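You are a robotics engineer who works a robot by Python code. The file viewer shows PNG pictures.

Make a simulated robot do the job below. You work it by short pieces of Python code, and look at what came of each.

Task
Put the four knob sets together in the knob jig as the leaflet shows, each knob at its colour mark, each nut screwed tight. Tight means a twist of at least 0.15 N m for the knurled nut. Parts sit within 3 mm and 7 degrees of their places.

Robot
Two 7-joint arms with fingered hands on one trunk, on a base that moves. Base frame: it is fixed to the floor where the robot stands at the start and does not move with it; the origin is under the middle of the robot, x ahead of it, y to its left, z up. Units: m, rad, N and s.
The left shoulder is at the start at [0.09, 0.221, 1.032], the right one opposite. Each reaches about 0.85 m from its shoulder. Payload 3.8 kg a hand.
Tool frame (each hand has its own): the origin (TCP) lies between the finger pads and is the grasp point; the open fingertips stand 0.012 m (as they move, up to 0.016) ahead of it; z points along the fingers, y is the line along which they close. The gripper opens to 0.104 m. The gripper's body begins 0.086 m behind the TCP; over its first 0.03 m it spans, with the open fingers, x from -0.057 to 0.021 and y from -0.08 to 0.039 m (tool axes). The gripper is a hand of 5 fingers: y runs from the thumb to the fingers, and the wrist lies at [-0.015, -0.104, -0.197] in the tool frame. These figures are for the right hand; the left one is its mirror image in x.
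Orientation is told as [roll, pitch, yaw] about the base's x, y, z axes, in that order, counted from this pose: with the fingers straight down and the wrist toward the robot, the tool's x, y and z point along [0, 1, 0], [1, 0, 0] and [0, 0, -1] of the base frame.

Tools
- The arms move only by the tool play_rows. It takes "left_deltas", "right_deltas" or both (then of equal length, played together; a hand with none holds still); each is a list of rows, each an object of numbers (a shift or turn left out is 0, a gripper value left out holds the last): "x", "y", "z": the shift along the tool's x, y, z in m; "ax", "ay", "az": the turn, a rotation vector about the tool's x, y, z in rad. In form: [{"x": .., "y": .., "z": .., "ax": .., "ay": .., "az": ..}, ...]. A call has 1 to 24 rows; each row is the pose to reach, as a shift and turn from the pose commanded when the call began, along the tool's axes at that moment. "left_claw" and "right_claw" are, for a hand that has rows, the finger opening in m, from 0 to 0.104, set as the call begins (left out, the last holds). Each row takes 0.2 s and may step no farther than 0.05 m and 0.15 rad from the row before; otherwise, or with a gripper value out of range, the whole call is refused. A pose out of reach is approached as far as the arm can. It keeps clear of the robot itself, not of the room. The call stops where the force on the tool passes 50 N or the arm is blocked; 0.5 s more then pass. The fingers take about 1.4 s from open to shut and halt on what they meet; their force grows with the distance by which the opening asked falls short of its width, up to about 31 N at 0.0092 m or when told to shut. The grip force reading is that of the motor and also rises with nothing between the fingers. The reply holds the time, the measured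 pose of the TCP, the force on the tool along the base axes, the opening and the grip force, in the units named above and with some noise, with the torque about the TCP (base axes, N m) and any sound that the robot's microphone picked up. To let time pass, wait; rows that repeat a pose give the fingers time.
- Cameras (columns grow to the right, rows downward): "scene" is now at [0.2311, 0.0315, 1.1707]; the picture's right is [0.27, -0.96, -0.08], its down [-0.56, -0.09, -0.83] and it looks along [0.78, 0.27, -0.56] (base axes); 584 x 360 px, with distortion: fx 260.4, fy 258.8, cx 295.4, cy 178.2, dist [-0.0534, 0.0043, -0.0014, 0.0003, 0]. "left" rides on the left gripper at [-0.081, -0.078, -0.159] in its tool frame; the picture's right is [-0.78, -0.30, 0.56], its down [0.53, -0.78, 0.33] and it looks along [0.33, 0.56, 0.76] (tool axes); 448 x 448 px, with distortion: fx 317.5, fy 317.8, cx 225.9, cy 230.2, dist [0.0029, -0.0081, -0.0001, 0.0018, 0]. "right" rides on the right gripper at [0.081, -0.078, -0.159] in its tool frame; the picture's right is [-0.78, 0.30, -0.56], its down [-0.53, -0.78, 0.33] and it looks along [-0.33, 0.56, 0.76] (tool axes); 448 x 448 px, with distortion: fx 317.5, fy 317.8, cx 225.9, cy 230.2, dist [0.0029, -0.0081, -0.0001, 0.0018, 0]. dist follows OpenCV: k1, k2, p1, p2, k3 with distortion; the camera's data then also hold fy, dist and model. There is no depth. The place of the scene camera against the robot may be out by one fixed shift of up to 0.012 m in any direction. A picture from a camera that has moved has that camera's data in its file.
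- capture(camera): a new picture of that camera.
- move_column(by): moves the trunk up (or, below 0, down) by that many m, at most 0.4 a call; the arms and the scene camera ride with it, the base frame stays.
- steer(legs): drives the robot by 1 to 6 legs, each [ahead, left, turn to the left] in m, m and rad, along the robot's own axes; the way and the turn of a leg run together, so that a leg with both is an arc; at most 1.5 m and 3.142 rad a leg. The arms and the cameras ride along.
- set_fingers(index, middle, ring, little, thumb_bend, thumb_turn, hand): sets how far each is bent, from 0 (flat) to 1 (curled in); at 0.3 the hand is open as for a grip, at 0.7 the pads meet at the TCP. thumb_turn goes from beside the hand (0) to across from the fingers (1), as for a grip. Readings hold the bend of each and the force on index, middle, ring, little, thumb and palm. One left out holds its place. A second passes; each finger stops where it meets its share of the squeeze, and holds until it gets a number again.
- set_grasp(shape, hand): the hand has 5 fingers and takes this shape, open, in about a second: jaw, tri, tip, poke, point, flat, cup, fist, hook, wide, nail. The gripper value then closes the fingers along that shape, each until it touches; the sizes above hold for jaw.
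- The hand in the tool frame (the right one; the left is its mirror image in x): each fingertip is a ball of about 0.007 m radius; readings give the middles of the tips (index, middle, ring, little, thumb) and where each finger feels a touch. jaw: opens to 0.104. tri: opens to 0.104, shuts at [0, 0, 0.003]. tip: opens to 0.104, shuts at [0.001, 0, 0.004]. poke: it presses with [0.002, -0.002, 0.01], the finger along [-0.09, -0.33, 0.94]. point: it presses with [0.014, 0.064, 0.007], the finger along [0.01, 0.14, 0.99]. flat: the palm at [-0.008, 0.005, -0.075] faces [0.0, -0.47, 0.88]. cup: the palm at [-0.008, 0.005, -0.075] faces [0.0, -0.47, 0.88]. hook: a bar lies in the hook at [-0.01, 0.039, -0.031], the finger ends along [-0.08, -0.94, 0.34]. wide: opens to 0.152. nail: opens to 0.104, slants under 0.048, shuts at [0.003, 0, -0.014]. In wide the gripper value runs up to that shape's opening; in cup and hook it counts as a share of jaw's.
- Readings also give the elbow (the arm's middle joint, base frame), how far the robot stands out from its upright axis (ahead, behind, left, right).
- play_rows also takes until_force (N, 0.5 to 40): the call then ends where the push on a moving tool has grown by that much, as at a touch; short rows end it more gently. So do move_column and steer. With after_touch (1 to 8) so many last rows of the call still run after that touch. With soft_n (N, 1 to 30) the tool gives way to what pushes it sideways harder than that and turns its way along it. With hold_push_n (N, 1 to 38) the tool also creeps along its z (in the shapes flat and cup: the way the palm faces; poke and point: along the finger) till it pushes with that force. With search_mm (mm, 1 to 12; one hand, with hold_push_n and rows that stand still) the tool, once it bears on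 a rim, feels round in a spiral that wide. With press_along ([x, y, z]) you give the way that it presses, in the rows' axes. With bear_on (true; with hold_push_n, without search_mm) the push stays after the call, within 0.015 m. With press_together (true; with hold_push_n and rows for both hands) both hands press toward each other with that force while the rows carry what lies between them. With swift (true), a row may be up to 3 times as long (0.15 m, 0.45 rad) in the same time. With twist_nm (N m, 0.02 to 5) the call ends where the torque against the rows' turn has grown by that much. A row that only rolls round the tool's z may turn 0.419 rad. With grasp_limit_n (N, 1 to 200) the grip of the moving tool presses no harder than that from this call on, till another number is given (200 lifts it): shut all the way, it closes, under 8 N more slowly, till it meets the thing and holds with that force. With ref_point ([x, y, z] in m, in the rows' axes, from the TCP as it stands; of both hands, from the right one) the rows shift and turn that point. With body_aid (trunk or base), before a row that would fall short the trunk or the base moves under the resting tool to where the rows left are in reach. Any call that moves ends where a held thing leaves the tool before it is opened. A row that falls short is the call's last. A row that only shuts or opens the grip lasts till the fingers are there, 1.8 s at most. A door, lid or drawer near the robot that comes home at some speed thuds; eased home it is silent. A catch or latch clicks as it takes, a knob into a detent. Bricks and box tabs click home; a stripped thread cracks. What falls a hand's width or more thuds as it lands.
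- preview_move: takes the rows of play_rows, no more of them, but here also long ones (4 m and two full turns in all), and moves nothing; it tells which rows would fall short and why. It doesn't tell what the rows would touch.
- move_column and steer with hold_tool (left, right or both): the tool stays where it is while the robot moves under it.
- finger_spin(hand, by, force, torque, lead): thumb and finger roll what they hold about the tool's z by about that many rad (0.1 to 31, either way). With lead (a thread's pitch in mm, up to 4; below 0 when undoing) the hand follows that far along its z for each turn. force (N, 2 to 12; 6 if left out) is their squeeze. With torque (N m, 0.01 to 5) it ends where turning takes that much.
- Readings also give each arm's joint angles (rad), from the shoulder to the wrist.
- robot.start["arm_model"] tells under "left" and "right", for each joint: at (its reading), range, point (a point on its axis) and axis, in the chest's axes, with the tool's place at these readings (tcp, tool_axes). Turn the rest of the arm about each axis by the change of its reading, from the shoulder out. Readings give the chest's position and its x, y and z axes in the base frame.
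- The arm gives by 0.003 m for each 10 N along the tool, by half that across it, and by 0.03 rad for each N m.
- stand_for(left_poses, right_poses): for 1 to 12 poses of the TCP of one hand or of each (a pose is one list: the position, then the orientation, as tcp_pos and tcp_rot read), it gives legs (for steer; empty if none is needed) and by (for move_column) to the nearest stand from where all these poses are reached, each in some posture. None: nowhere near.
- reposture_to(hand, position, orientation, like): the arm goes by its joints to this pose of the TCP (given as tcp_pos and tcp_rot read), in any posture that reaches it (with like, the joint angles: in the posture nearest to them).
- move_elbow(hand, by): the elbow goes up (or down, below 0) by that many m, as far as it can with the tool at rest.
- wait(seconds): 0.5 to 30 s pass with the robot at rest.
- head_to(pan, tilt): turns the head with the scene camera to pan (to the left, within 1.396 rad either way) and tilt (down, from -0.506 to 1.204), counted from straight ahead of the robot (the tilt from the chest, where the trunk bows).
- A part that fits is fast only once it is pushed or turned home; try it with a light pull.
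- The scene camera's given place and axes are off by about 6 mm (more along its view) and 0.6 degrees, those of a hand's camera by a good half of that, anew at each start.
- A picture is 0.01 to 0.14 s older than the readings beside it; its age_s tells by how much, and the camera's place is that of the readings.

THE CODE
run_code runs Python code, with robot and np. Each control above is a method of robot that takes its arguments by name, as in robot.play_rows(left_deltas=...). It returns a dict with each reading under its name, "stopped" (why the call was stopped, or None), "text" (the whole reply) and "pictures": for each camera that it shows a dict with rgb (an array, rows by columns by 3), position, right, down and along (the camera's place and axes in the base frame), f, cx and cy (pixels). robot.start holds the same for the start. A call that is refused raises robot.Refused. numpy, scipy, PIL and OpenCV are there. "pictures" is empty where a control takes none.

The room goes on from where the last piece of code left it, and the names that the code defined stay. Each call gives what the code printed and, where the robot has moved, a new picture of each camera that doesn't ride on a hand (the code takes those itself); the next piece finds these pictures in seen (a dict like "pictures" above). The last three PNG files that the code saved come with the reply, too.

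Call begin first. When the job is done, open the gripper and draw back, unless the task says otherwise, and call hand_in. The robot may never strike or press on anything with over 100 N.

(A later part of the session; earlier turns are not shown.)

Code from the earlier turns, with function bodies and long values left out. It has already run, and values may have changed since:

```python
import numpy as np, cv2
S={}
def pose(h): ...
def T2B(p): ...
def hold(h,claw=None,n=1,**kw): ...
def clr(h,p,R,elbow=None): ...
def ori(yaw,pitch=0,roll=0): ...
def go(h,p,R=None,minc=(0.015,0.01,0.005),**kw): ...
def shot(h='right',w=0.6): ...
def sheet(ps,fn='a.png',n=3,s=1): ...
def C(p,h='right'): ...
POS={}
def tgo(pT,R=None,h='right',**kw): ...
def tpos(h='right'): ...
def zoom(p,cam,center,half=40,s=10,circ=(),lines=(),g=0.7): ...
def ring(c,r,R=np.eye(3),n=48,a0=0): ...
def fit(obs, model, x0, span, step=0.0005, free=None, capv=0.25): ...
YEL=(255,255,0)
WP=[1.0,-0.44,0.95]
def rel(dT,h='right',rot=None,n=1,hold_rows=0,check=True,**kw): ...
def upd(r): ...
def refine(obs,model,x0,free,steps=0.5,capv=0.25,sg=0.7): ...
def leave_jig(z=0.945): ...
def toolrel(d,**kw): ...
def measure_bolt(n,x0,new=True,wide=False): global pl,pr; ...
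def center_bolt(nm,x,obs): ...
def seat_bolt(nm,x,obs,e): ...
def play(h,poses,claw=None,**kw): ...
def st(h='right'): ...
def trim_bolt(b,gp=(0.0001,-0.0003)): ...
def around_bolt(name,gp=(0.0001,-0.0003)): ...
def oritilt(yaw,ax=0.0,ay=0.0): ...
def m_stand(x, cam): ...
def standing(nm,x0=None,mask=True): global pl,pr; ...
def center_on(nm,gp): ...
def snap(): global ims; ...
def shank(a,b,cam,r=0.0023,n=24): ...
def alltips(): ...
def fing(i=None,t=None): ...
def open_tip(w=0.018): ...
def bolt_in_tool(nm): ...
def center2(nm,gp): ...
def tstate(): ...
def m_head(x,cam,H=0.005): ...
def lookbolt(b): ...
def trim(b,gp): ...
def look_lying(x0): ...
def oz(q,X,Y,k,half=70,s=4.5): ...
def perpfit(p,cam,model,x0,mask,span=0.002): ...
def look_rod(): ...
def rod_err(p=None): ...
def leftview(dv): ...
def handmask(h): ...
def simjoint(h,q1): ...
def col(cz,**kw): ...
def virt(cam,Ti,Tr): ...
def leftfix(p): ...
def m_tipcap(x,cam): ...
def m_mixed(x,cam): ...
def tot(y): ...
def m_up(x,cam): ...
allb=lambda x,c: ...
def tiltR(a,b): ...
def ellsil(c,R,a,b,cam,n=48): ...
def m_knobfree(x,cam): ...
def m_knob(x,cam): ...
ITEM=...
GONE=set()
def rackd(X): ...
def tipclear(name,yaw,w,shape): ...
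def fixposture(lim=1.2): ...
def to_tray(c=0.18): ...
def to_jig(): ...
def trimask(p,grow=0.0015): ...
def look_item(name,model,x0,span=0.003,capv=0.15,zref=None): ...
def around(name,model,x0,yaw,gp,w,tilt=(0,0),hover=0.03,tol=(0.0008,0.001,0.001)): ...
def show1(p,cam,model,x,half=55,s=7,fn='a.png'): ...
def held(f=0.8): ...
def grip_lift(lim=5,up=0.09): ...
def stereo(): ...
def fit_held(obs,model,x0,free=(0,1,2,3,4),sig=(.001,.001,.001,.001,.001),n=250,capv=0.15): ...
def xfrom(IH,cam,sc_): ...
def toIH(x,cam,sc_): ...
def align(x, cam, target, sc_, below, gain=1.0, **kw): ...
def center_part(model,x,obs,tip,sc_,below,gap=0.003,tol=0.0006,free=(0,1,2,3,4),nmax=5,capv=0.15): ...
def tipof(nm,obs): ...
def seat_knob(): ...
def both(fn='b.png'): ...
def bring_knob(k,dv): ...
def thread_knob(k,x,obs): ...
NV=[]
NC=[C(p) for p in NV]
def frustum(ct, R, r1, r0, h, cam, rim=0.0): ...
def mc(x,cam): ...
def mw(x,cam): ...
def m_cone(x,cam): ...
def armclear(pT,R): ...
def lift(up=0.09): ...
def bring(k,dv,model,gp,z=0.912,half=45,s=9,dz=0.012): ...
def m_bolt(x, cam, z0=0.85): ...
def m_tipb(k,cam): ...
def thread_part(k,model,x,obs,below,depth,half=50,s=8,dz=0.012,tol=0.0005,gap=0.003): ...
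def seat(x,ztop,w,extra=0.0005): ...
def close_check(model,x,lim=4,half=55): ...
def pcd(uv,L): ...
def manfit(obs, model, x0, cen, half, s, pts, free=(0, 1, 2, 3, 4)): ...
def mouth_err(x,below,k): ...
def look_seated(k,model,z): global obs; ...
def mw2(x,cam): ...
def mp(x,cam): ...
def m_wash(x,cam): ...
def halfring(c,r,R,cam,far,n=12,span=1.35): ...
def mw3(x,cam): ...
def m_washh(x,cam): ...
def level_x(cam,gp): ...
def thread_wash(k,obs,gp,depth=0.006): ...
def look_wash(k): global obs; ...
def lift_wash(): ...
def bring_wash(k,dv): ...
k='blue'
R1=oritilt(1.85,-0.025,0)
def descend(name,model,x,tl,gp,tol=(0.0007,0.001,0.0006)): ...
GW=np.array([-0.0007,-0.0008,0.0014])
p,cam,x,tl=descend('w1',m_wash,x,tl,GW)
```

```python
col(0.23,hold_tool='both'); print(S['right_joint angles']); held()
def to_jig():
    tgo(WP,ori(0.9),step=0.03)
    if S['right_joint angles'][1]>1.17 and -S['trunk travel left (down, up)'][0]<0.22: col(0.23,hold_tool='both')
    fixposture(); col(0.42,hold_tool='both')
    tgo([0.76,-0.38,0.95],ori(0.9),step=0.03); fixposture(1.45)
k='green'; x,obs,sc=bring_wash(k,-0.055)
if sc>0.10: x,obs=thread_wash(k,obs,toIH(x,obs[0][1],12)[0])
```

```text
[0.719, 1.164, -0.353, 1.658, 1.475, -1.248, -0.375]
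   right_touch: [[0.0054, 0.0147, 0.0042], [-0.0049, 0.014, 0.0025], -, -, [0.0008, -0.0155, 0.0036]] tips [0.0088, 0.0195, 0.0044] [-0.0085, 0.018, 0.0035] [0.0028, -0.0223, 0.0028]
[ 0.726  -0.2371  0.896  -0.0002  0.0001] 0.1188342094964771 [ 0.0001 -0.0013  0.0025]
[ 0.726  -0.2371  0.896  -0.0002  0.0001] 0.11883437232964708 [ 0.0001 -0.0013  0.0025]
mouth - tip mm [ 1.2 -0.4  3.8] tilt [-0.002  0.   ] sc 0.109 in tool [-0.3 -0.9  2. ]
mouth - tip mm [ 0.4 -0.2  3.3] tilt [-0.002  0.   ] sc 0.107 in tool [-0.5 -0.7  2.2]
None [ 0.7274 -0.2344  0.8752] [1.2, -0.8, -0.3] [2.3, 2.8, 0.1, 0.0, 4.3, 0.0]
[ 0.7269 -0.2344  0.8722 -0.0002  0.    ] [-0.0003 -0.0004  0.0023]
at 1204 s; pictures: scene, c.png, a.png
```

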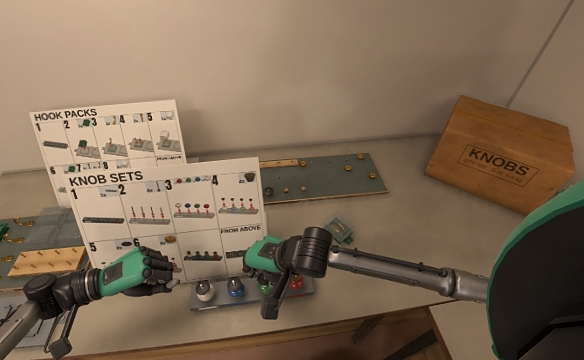

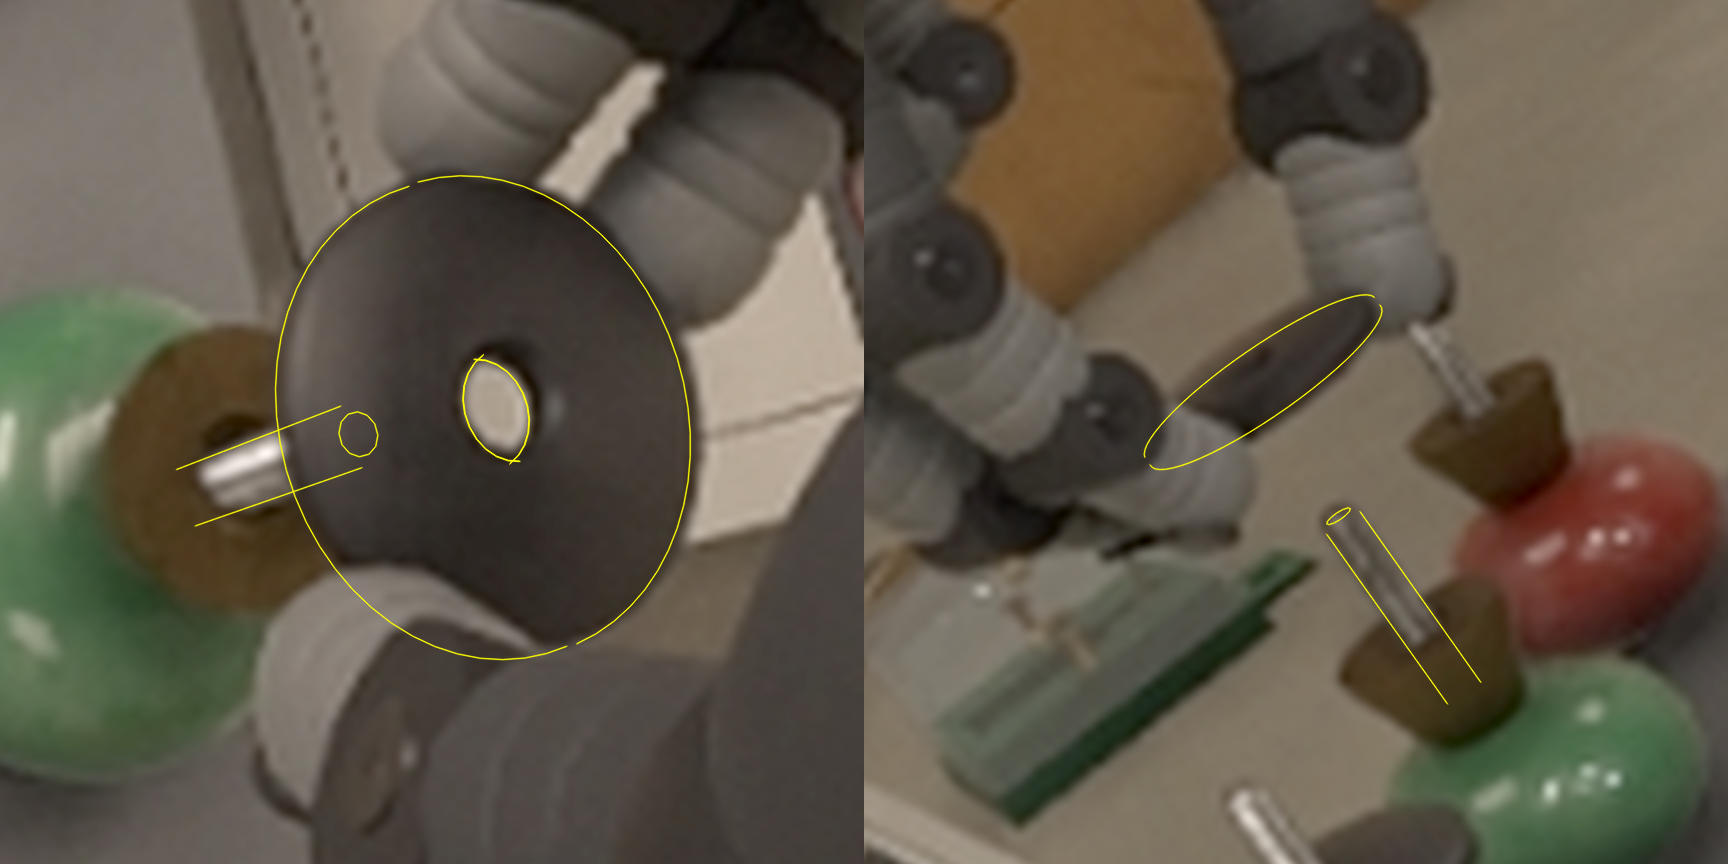

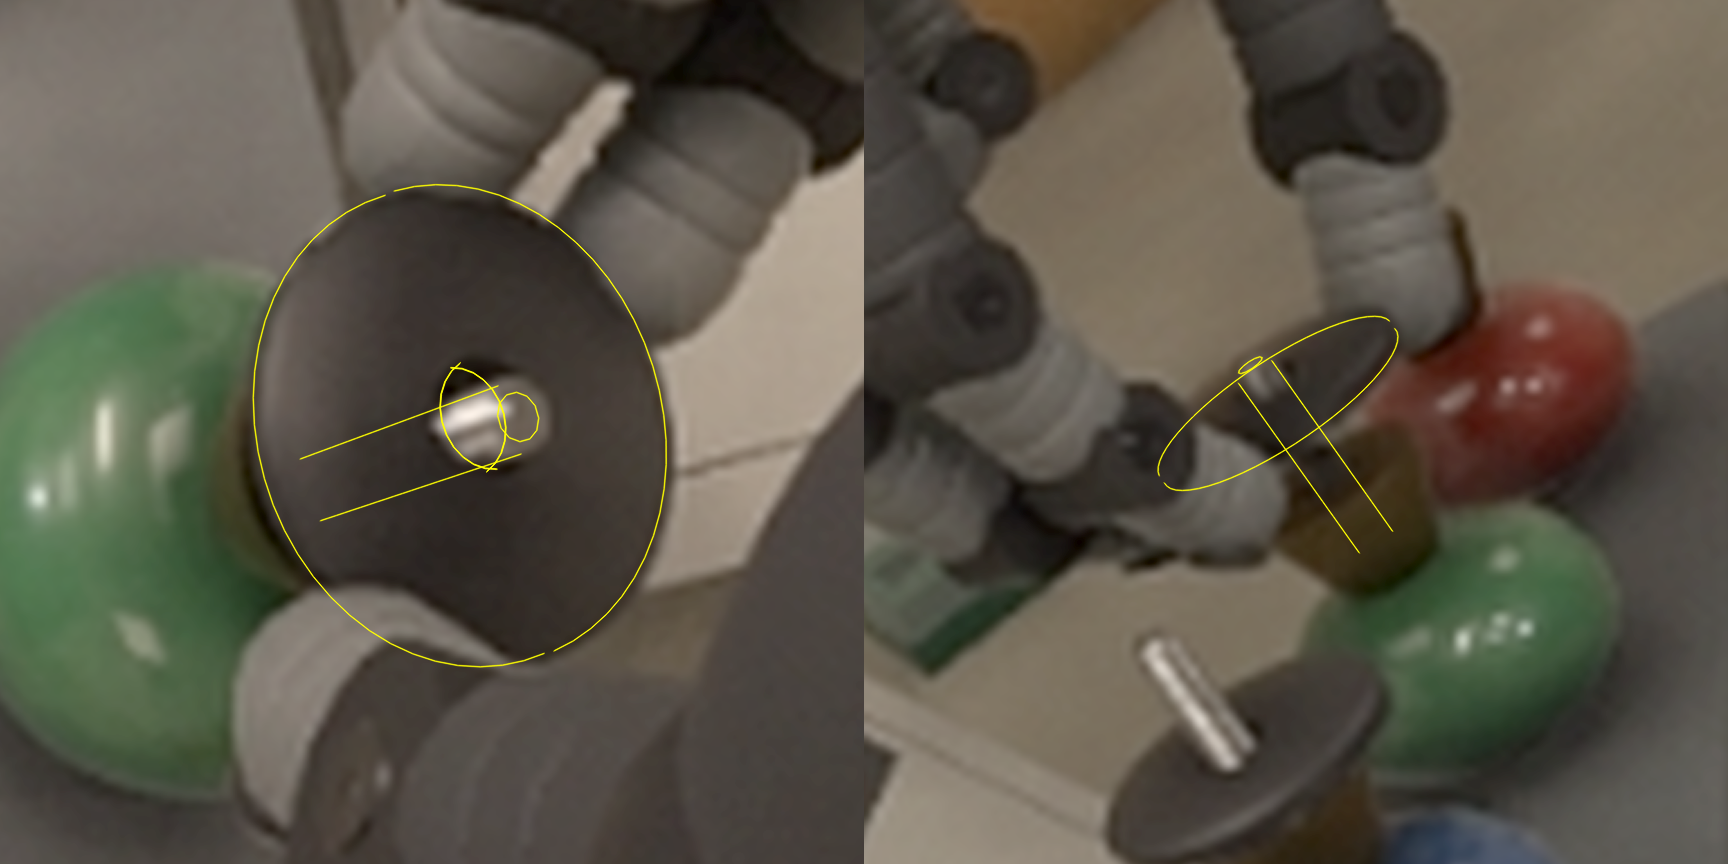

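```python
seat(x,0.8628,0.042,extra=0); look_wash(k)
leave_jig(); leftview(0); to_tray(0.19)
R1=oritilt(1.45,-0.015,0)
hold('right',0.040,grasp_limit_n=200)
tgo([1.04,-0.38,0.92],R1,step=0.03); print(S['right_joint angles'],S['right_elbow'])
go('right',T2B(POS['w2']+[0,0,0.022])-R1@GW,R1,step=0.025); print(S['right_joint angles'],clr('right',*pose('right'),S['right_elbow']),S['right_force'])
p,cam,x,tl=look_item('w2',m_wash,np.r_[POS['w2'],0,0])
p,cam,x,tl=descend('w2',m_wash,x,tl,GW)
x1=close_check(m_wash,x,lim=4)
for i in range(2): upd(robot.wait(seconds=0.5)); alltips()
```

```text
None [ 0.7272 -0.2339  0.8652] [-0.7, 0.1, -0.1] [2.7, 2.2, 0.1, 0.1, 4.1, 0.0]
[0.1, 0.1, 0.0, 0.0, 0.0, 0.0] 0.0405
None [ 0.7269 -0.2331  0.9127]
seated [ 0.7266 -0.2344  0.8628  0.      0.    ] 0.135044002858508
fixposture [ 0.813  1.204 -0.318  1.702  1.517 -1.325 -0.326] -> None
Traceback (most recent call last):
  File "code149", line 2, in <module>
    leave_jig(); leftview(0); to_tray(0.19)
                              ~~~~~~~^^^^^^
  File "code92", line 16, in to_tray
    tgo(WP,ori(0.9)); fixposture(); col(c,hold_tool='both'); fixposture()
                                                             ~~~~~~~~~~^^
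  File "code92", line 13, in fixposture
    if not c or c[0][0]>0.03: raise Exception('posture')
                              ^^^^^^^^^^^^^^^^^^^^^^^^^^
Exception: posture
at 1222 s; pictures: scene, b.png
```

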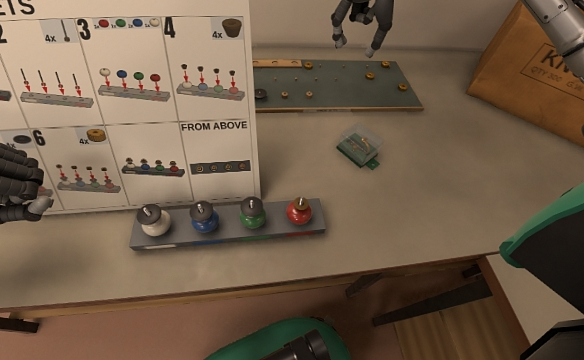

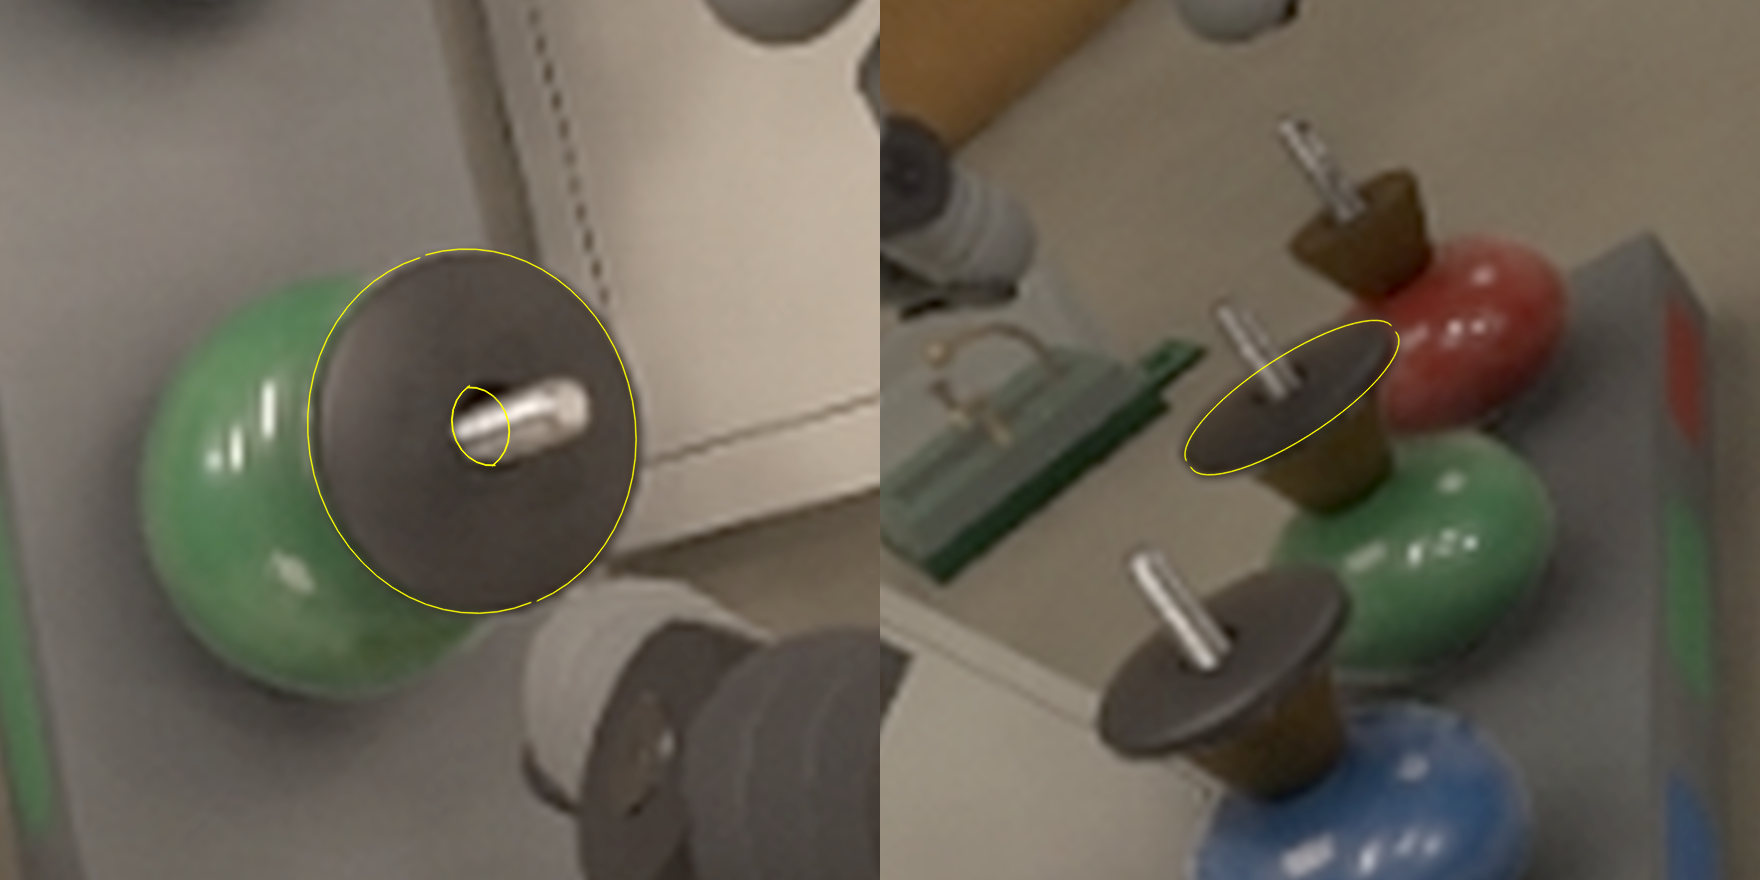

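```python
def to_tray(c=0.18):
    tgo(WP,ori(0.9)); fixposture(1.27); col(c,hold_tool='both'); fixposture(1.27)
R1=oritilt(1.45,-0.015,0)
hold('right',0.040,grasp_limit_n=200)
tgo([1.04,-0.38,0.92],R1,step=0.03); print(S['right_joint angles'],S['right_elbow'])
go('right',T2B(POS['w2']+[0,0,0.022])-R1@GW,R1,step=0.025); print(S['right_joint angles'],clr('right',*pose('right'),S['right_elbow']),S['right_force'])
p,cam,x,tl=look_item('w2',m_wash,np.r_[POS['w2'],0,0])
p,cam,x,tl=descend('w2',m_wash,x,tl,GW)
x1=close_check(m_wash,x,lim=4)
for i in range(2): upd(robot.wait(seconds=0.5)); alltips()
```

```text
[1.145, 0.827, -0.504, 1.241, 1.531, -1.585, -0.96] [0.8534, -0.4005, 1.0106]
[1.079, 0.627, -0.609, 1.271, 1.375, -1.384, -0.84] (0.048, np.float64(0.164), np.float64(0.033)) [0.3, -0.2, -0.1]
w2 [ 1.032  -0.2629  0.8242] sc 0.082 in tool [ 0.2 -1.4 23.3]
None
w2 [ 1.0312 -0.2621  0.8242] sc 0.081 in tool [-1.  -0.6  1.9]
F 0.1,0.0 - tips [0.0096, 0.0269, 0.0039] [0.0, -0.0279, 0.0025] [-0.26, -0.2, -0.23]
[1.9, 2.5, 0.1, 0.0, 4.1, 0.1] 0.0225 [0.4, -0.5, 0.4]
   right_touch: [[0.0059, 0.0119, 0.0037], [-0.0067, 0.0131, 0.0035], -, -, [-0.0005, -0.0176, 0.0033]] tips [0.0088, 0.0168, 0.0034] [-0.0074, 0.0188, 0.0046] [0.0012, -0.0228, 0.0034]
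[ 1.0315 -0.2624  0.8242  0.003   0.0036] [0.0364 0.0426] 0.07164942044888811
   right_touch: [[0.0057, 0.0122, 0.0042], [-0.0071, 0.0133, 0.0031], -, -, [-0.0009, -0.0172, 0.0033]] tips [0.0088, 0.0168, 0.0034] [-0.0077, 0.0178, 0.0045] [0.0012, -0.0228, 0.0034]
   right_touch: [[0.0063, 0.0123, 0.0038], [-0.0068, 0.0129, 0.0037], -, -, [-0.0009, -0.0169, 0.0031]] tips [0.0088, 0.0168, 0.0034] [-0.0077, 0.0178, 0.0045] [0.0012, -0.0228, 0.0034]
at 1232 s; pictures: scene, c.png
```

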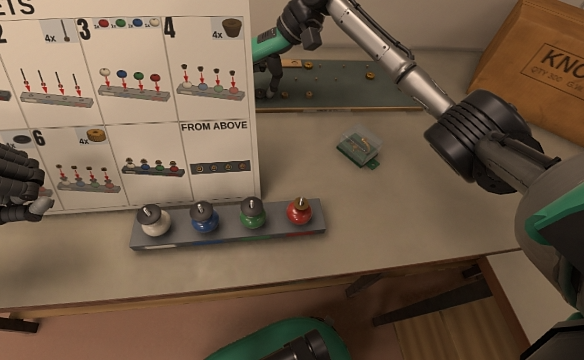

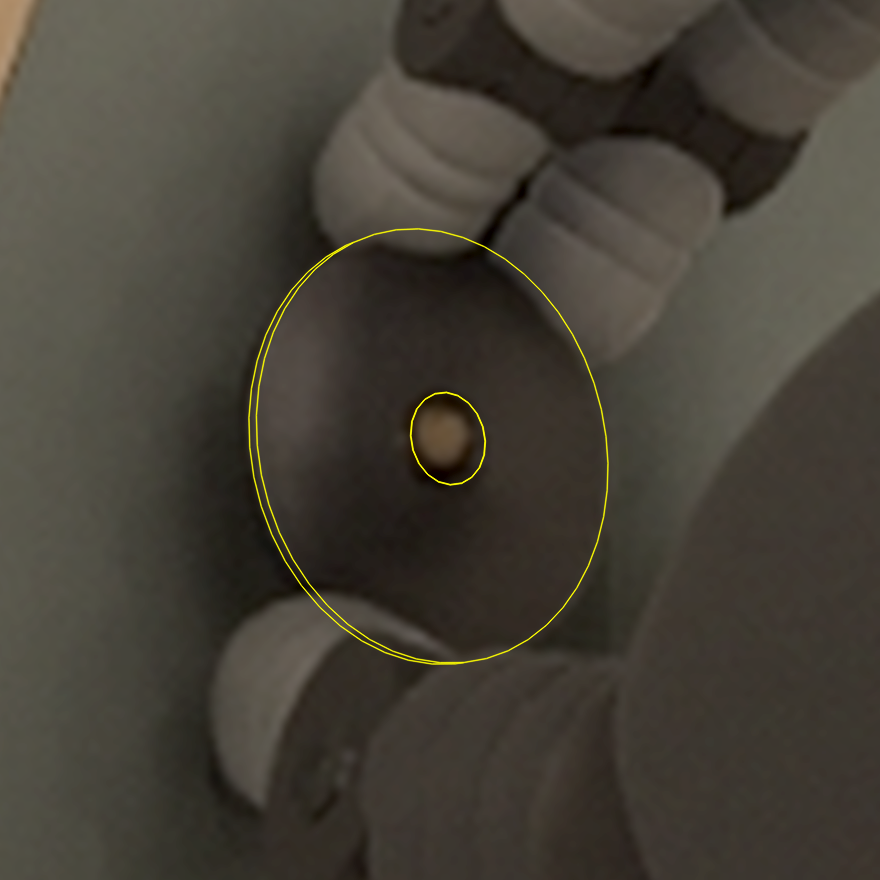

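```python
rel([0,0,0.006],n=4); hold('right',n=4); held(); alltips(); print(S['right_finger forces'])
rel([0,0,0.025],n=5); held(); GONE.add('w2')
tgo([1.04,-0.38,0.92],R1,step=0.025); held()
k='red'; x,obs,sc=bring_wash(k,-0.14)
if sc>0.10: x,obs=thread_wash(k,obs,toIH(x,obs[0][1],12)[0])
```

```text
right_touch: [[0.0075, 0.0131, 0.0043], [-0.0081, 0.0145, 0.0032], -, -, [-0.0019, -0.0169, 0.0036]] tips [0.0089, 0.0175, 0.0043] [-0.0092, 0.0185, 0.0052] [-0.0002, -0.0226, 0.0032]
[1.6, 2.7, 0.0, 0.0, 4.3, 0.0]
   right_touch: [[0.0063, 0.012, 0.0038], [-0.0069, 0.0137, 0.0042], -, -, [-0.0008, -0.0165, 0.0031]] tips [0.0086, 0.0188, 0.004] [-0.008, 0.0187, 0.0048] [0.0003, -0.0222, 0.0032]
[ 0.7269 -0.3079  0.898  -0.0001 -0.0001] 0.12234869745994828 [-0.0016 -0.0013  0.0023]
[ 0.7269 -0.3079  0.898  -0.0001 -0.0001] 0.12234869745994831 [-0.0016 -0.0013  0.0023]
mouth - tip mm [ 0.3 -0.6  2.1] tilt [-0.002 -0.001] sc 0.121 in tool [-1.7 -1.2  2.6]
mouth - tip mm [0.5 0.4 2.8] tilt [-0.002 -0.002] sc 0.118 in tool [-1.6 -1.3  2.5]
None [ 0.7271 -0.3028  0.8734] [-0.2, -0.2, 0.1] [1.2, 3.1, 0.0, 0.1, 4.2, 0.1]
[ 0.7283 -0.3049  0.8718 -0.0002 -0.0002] [-0.0019 -0.0009  0.0028]
at 1255 s; pictures: scene, c.png, a.png
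```

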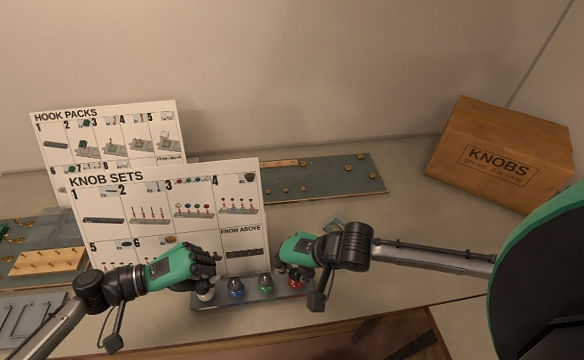

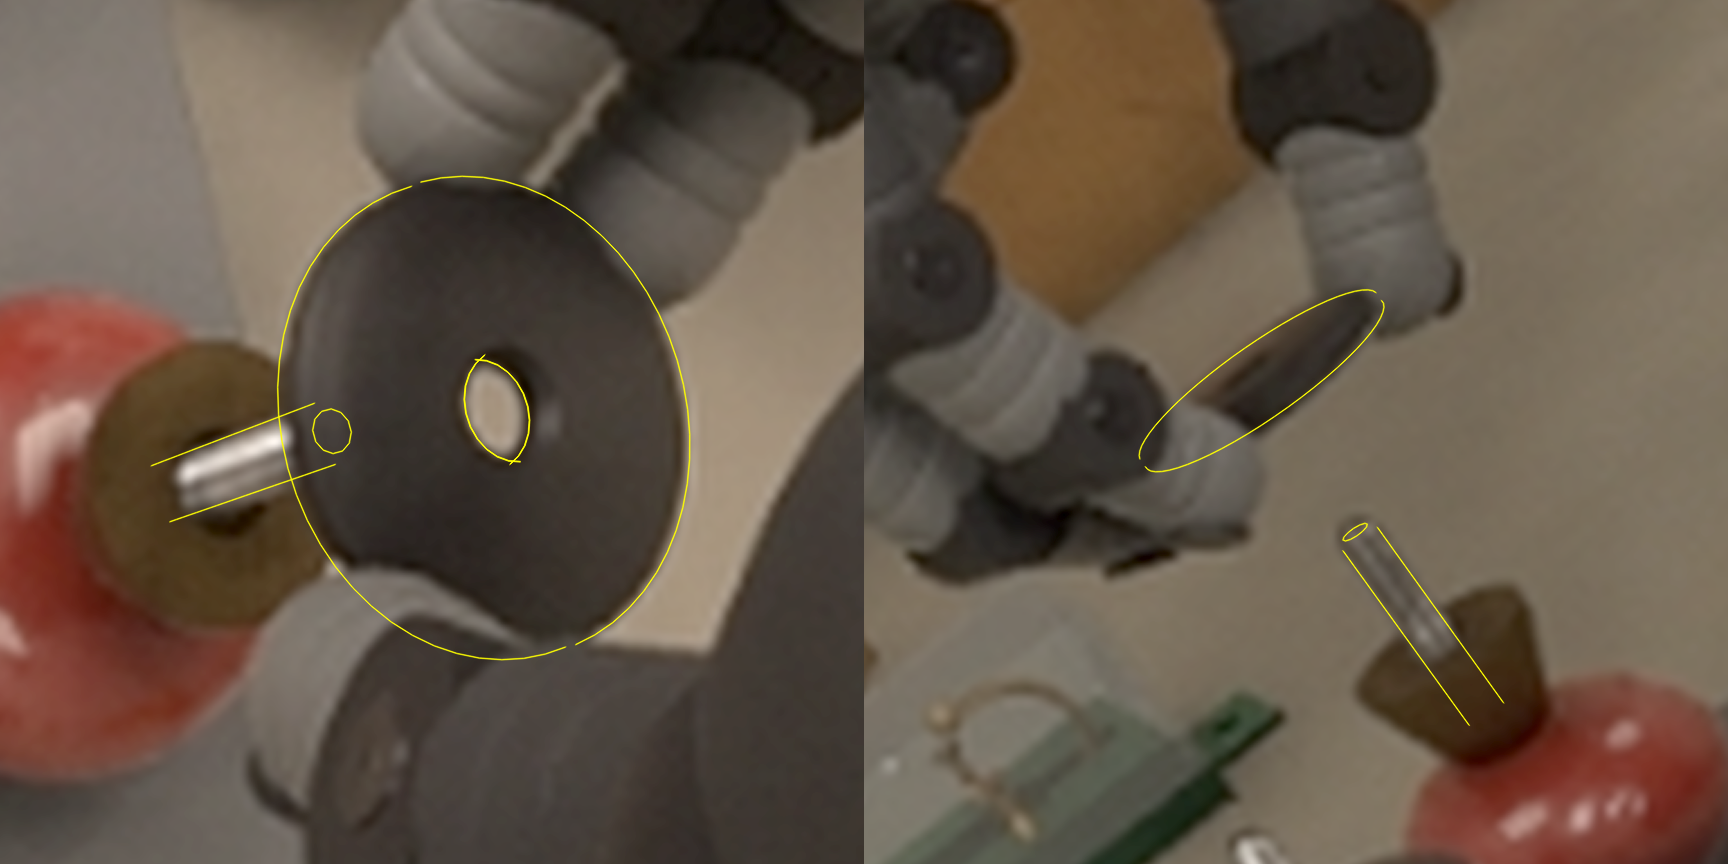

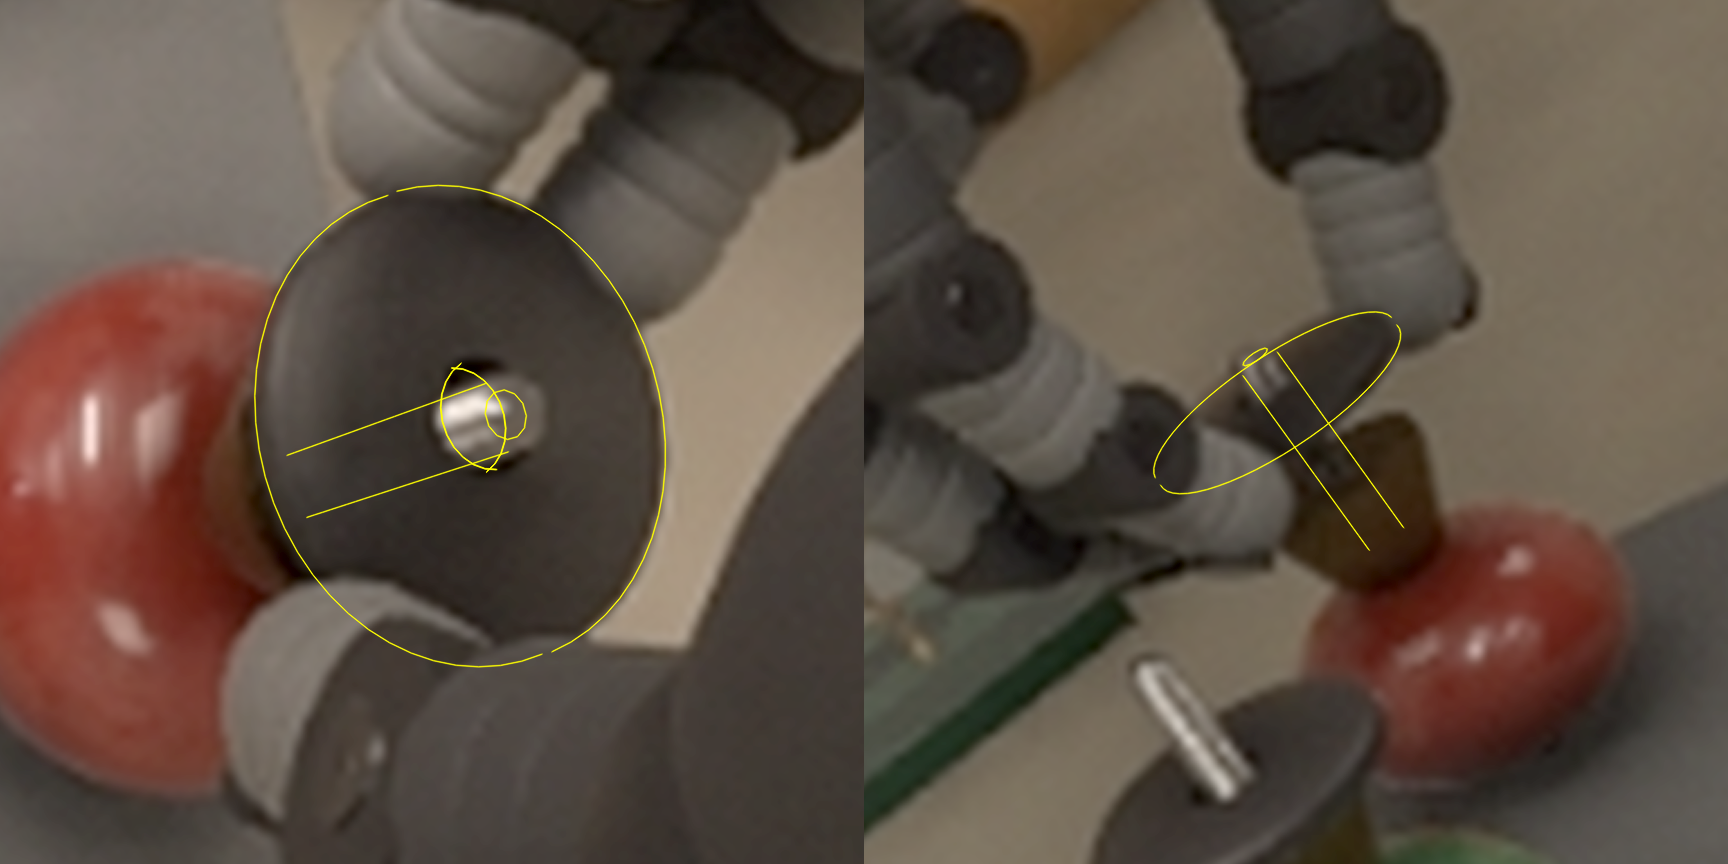

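```python
seat(x,0.8628,0.042,extra=0); both('b.png')
leave_jig(); leftview(0); to_tray(0.18)
NV2=[]
for pT,R in [([1.075,-0.56,0.86],ori(0.7)),([1.10,-0.545,0.85],ori(0.7)),([1.04,-0.59,0.855],ori(0.6))]:
    tgo(pT,R); NV2.append(shot(w=0.5))
NC2=[C(p) for p in NV2]
ims=[zoom(p,c,T2B(POS[nm]-[0,0,0.004]),half=30,s=8,g=0.6) for nm in ('nutB','nutD') for p,c in zip(NV2,NC2)]
sheet(ims,'a.png',n=3)
```

```text
None [ 0.7262 -0.3037  0.8663] [0.0, 0.0, 0.3] [1.4, 3.0, 0.0, 0.0, 4.4, 0.0]
[0.0, 0.0, 0.0, 0.1, 0.1, 0.0] 0.0419
None [ 0.727  -0.3032  0.9119]
at 1278 s; pictures: scene, b.png, a.png
```

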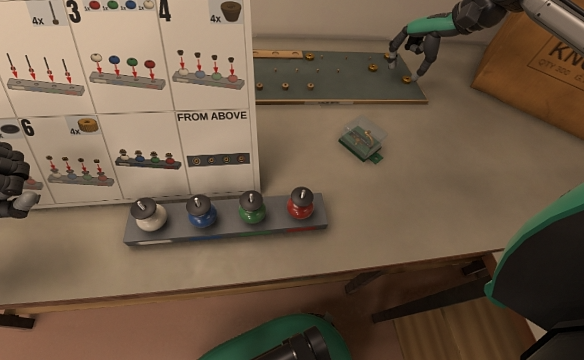

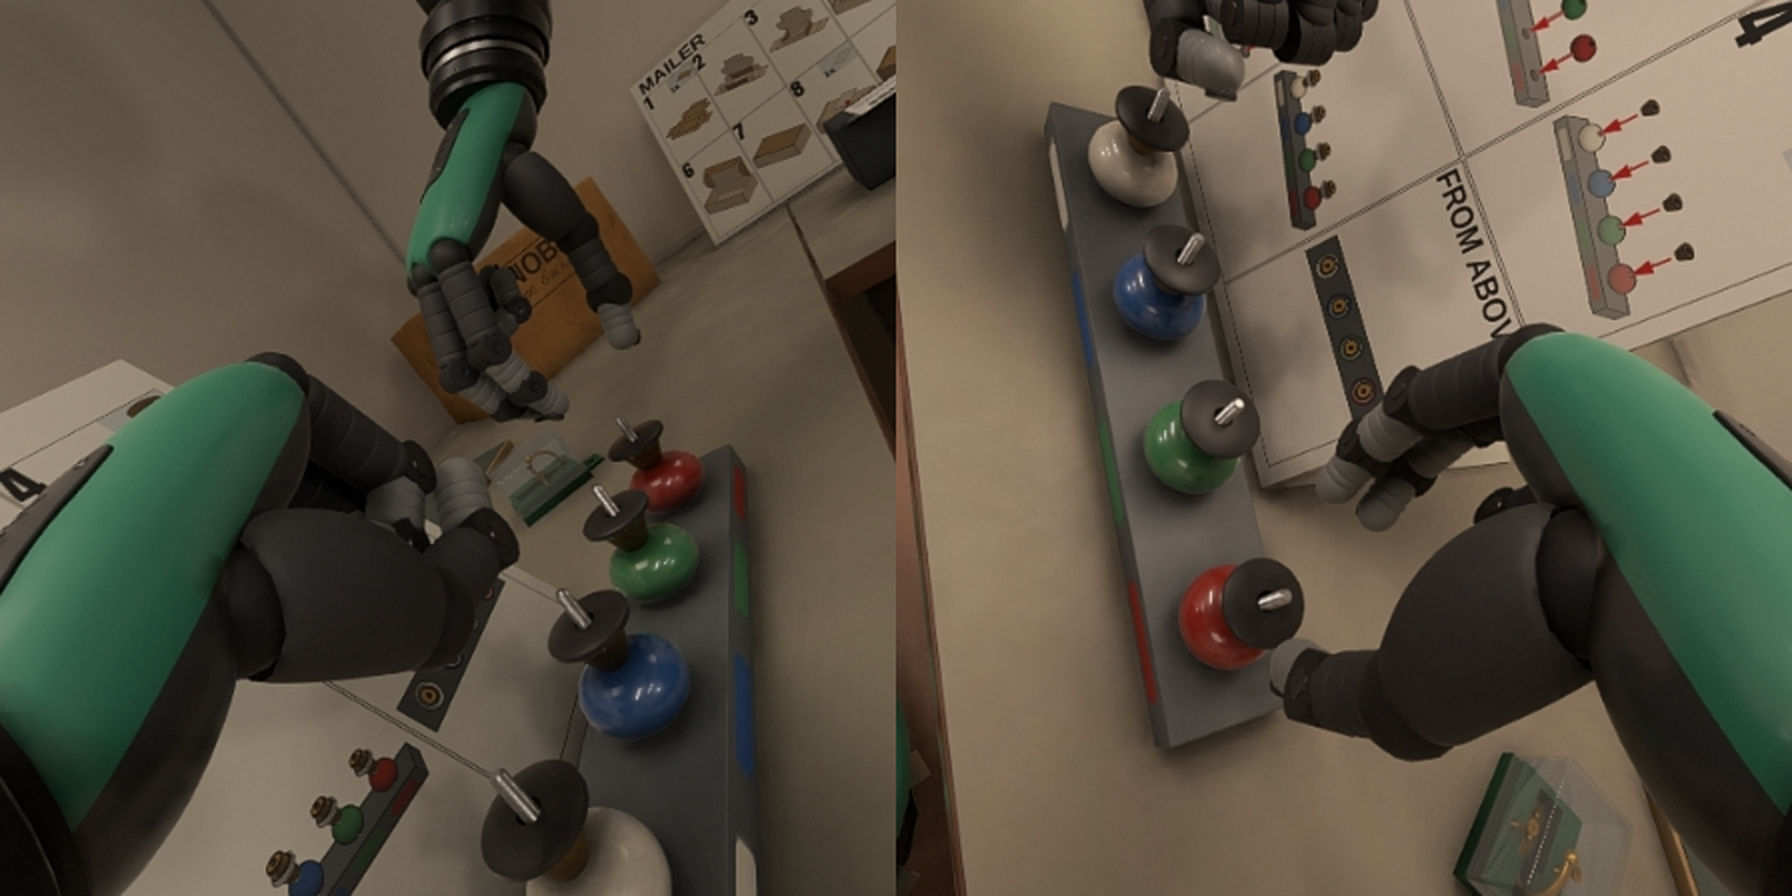

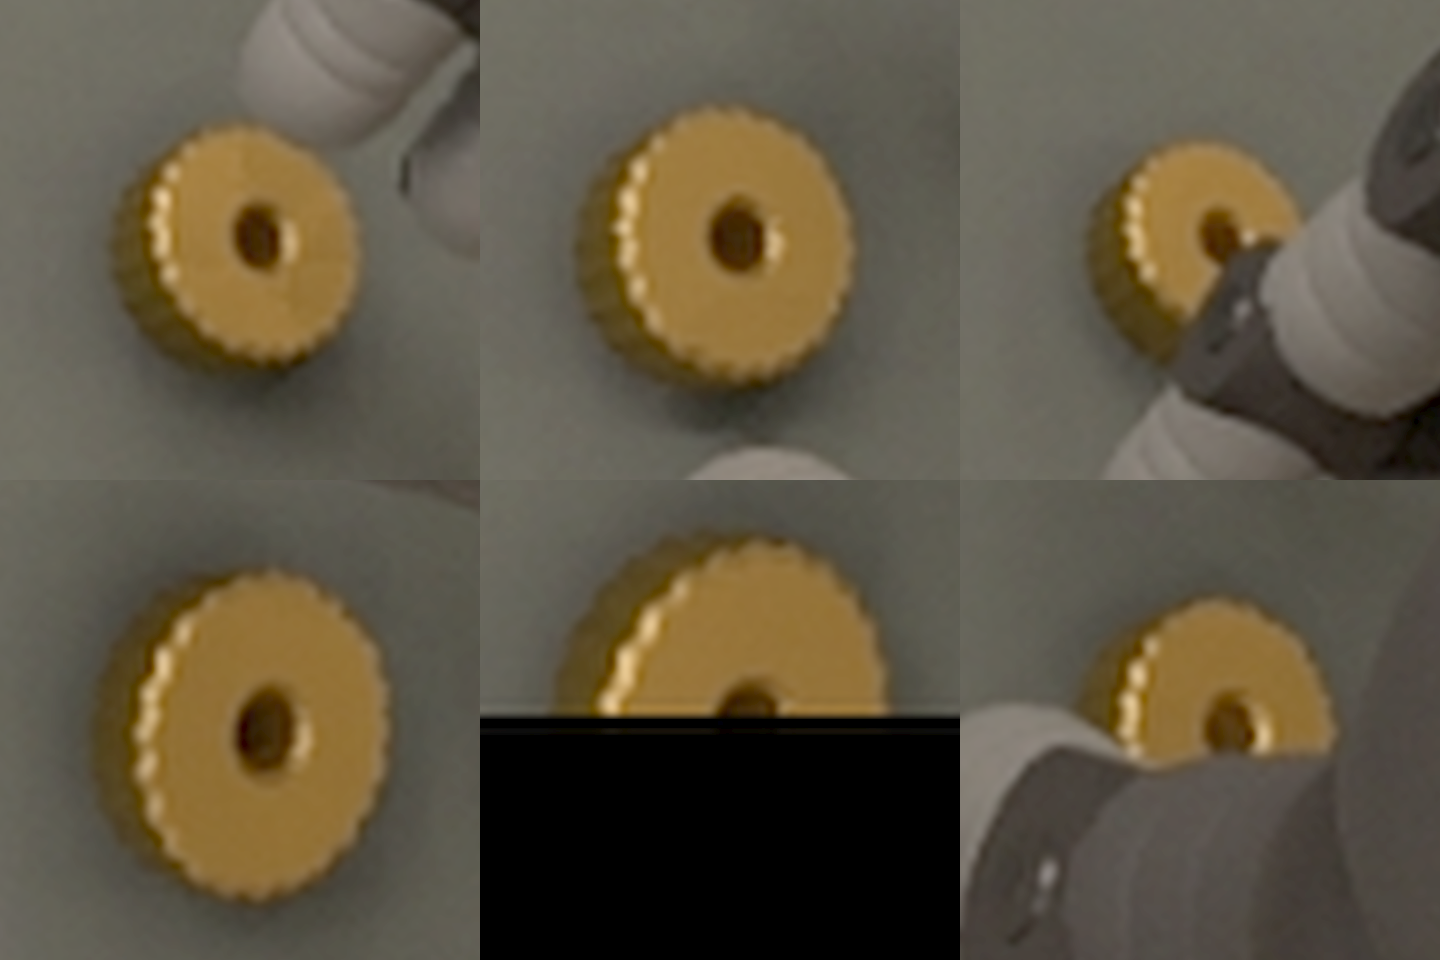

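```python
def mn(x,cam):
    c=T2B([x[0],x[1],0.8115+x[2]]); return frustum(c,np.eye(3),x[3],x[3],x[2],cam)+[ring(c-[0,0,0.0006],x[4],n=20)]
ims=[]
for nm,p,c in [('nutB',NV2[0],NC2[0]),('nutB',NV2[1],NC2[1]),('nutD',NV2[0],NC2[0]),('nutB',NV[0],NC[0])]:
    o=[(p,c,None)]; x=np.r_[POS[nm][:2],0.011,0.011,0.0027]
    x,sc=fit(o,mn,x,0.002,capv=0.2)
    for it in range(2): x,sc=refine(o,mn,x,[0,1,2,3,4],capv=0.2)
    print(nm,np.round(x*1000,1),sc); ims.append(zoom(p,c,T2B([x[0],x[1],0.818]),half=30,s=8,g=0.6,lines=[(L,YEL) for L in mn(x,c)]))
sheet(ims,'a.png',n=4)
o=[(NV2[0],NC2[0],None),(NV2[1],NC2[1],None),(NV[0],NC[0],None),(NV[1],NC[1],None)]
def mnt(x,cam): return [ring(T2B(x[:3]),x[3]),ring(T2B(x[:3]-[0,0,0.0006]),0.0027,n=20)]
print(refine(o,mnt,np.r_[1.1001,-0.545,0.823,0.011],[0,1,2,3],capv=0.2))
```

```text
nutB [1102.1 -545.2    8.3   10.9    3. ] 0.1622715411706222
nutB [1101.9 -545.2    8.    11.     3. ] 0.1651837696144854
nutD [1054.1 -618.1    8.5   11.     3. ] 0.16394080204286027
nutB [1101.6 -545.7    8.5   10.8    2.9] 0.14973058695937155
(array([ 1.1006, -0.5451,  0.8217,  0.0109]), np.float64(0.1556021482922032))
at 1278 s; pictures: a.png
```

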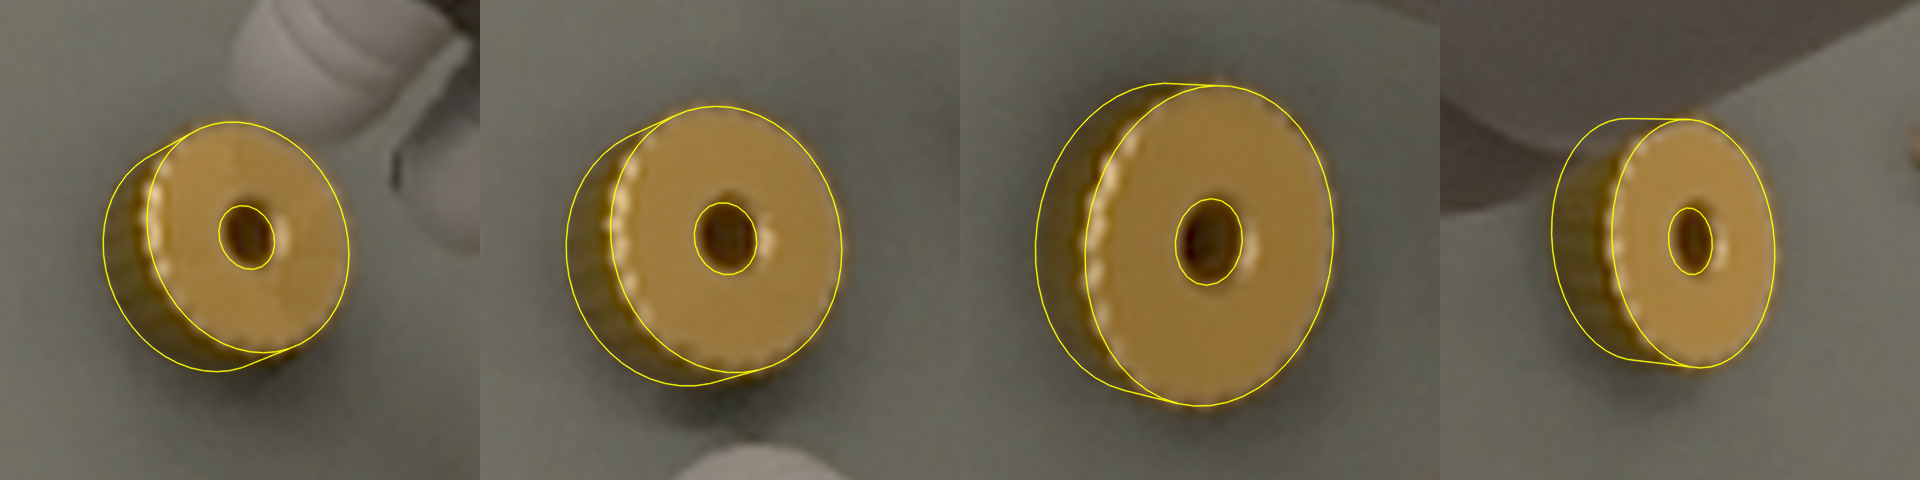

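```python
def m_nut(x,cam):
    c=T2B(x[:3]); R=tiltR(x[3]*12,x[4]*12); return frustum(c,R,0.0109,0.0109,0.0084,cam)+[ring(c-R[:,2]*0.0006,0.003,R,n=20)]
for nm in ('nutA','nutB','nutC','nutD'): POS[nm][2]=0.8209; ITEM[nm]=0.011
POS['nutB'][:2]=[1.1012,-0.5452]; POS['nutD'][:2]=[1.0537,-0.6178]
for nm in ('c1','c2','c3','c4','w1','w2','w3','w4'): print(nm,end=' ')
for nm in ('nutA','nutB','nutC','nutD'): print(nm,[(y,round(tipclear(nm,y,0.032,'tri'),4)) for y in (-0.3,0,0.3,0.5,0.7,0.9,1.1,1.3)])
GN=np.array([-0.0007,-0.0008,0.0040])
rel([0,0,0.05],n=3)
p,cam,x,tl=around('nutB',m_nut,np.r_[POS['nutB'],0,0],0.7,GN,0.032,tilt=(-0.025,0),hover=0.022,tol=(0.0006,0.001,0.001))
r=rel([0,0,-0.004],n=8,until_force=2.0); print(r['stopped'],tpos(),S['right_force']); alltips()
p,cam,x,tl=look_item('nutB',m_nut,x,span=0.0015); print(S['right_mean force'])
show1(p,cam,m_nut,x,half=55,s=8)
```

```text
c1 c2 c3 c4 w1 w2 w3 w4 nutA [(-0.3, np.float64(0.0084)), (0, np.float64(0.0008)), (0.3, np.float64(-0.0061)), (0.5, np.float64(-0.007)), (0.7, np.float64(-0.007)), (0.9, np.float64(-0.007)), (1.1, np.float64(-0.007)), (1.3, np.float64(-0.007))]
nutB [(-0.3, np.float64(0.0094)), (0, np.float64(0.0101)), (0.3, np.float64(0.0086)), (0.5, np.float64(0.0107)), (0.7, np.float64(0.0145)), (0.9, np.float64(0.0192)), (1.1, np.float64(0.0243)), (1.3, np.float64(0.0296))]
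nutC [(-0.3, np.float64(0.0115)), (0, np.float64(0.0077)), (0.3, np.float64(0.0045)), (0.5, np.float64(0.003)), (0.7, np.float64(0.0025)), (0.9, np.float64(0.0031)), (1.1, np.float64(0.0046)), (1.3, np.float64(0.0067))]
nutD [(-0.3, np.float64(0.0548)), (0, np.float64(0.0506)), (0.3, np.float64(0.0455)), (0.5, np.float64(0.0435)), (0.7, np.float64(0.043)), (0.9, np.float64(0.0439)), (1.1, np.float64(0.0437)), (1.3, np.float64(0.0427))]
clear (0.258, np.float64(0.094), np.float64(0.032)) [0.904, 1.023, -0.332, 1.148, 1.381, -1.215, -0.628]
nutB [ 1.1017 -0.5452  0.8209] sc 0.122 in tool [ 1.3 -0.6 25.5]
nutB [ 1.1024 -0.5447  0.8209] sc 0.114 in tool [-0.  -0.2  4.8]
nutB [ 1.1014 -0.5447  0.8209] sc 0.11 in tool [-1.  -0.9  3.7]
F 0.1,0.5 [-, -, -, -, [0.0045, -0.0271, 0.0126]] tips [0.0092, 0.0237, 0.0031] [0.0, -0.0242, 0.003] [0.42, 0.13, 0.47]
  > stopped in row 4 (right hand): the force on the tool changed by as much as was asked; the commanded pose now lies on the row's line, as far along as the tool got
stopped in row 4 (right hand): the force on the tool changed by as much as was asked; the commanded pose now lies on the row's line, as far along as the tool got [ 1.101  -0.5425  0.8252] [-0.1, -0.2, 0.9]
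   no touch tips [0.0092, 0.0237, 0.0031] [-0.0089, 0.0232, 0.0031] [0.0, -0.0242, 0.003]
nutB [ 1.1014 -0.5446  0.8209] sc 0.108 in tool [-1.1 -1.4  3.8]
[0.54, 0.01, 0.08]
at 1288 s; pictures: scene, a.png
```

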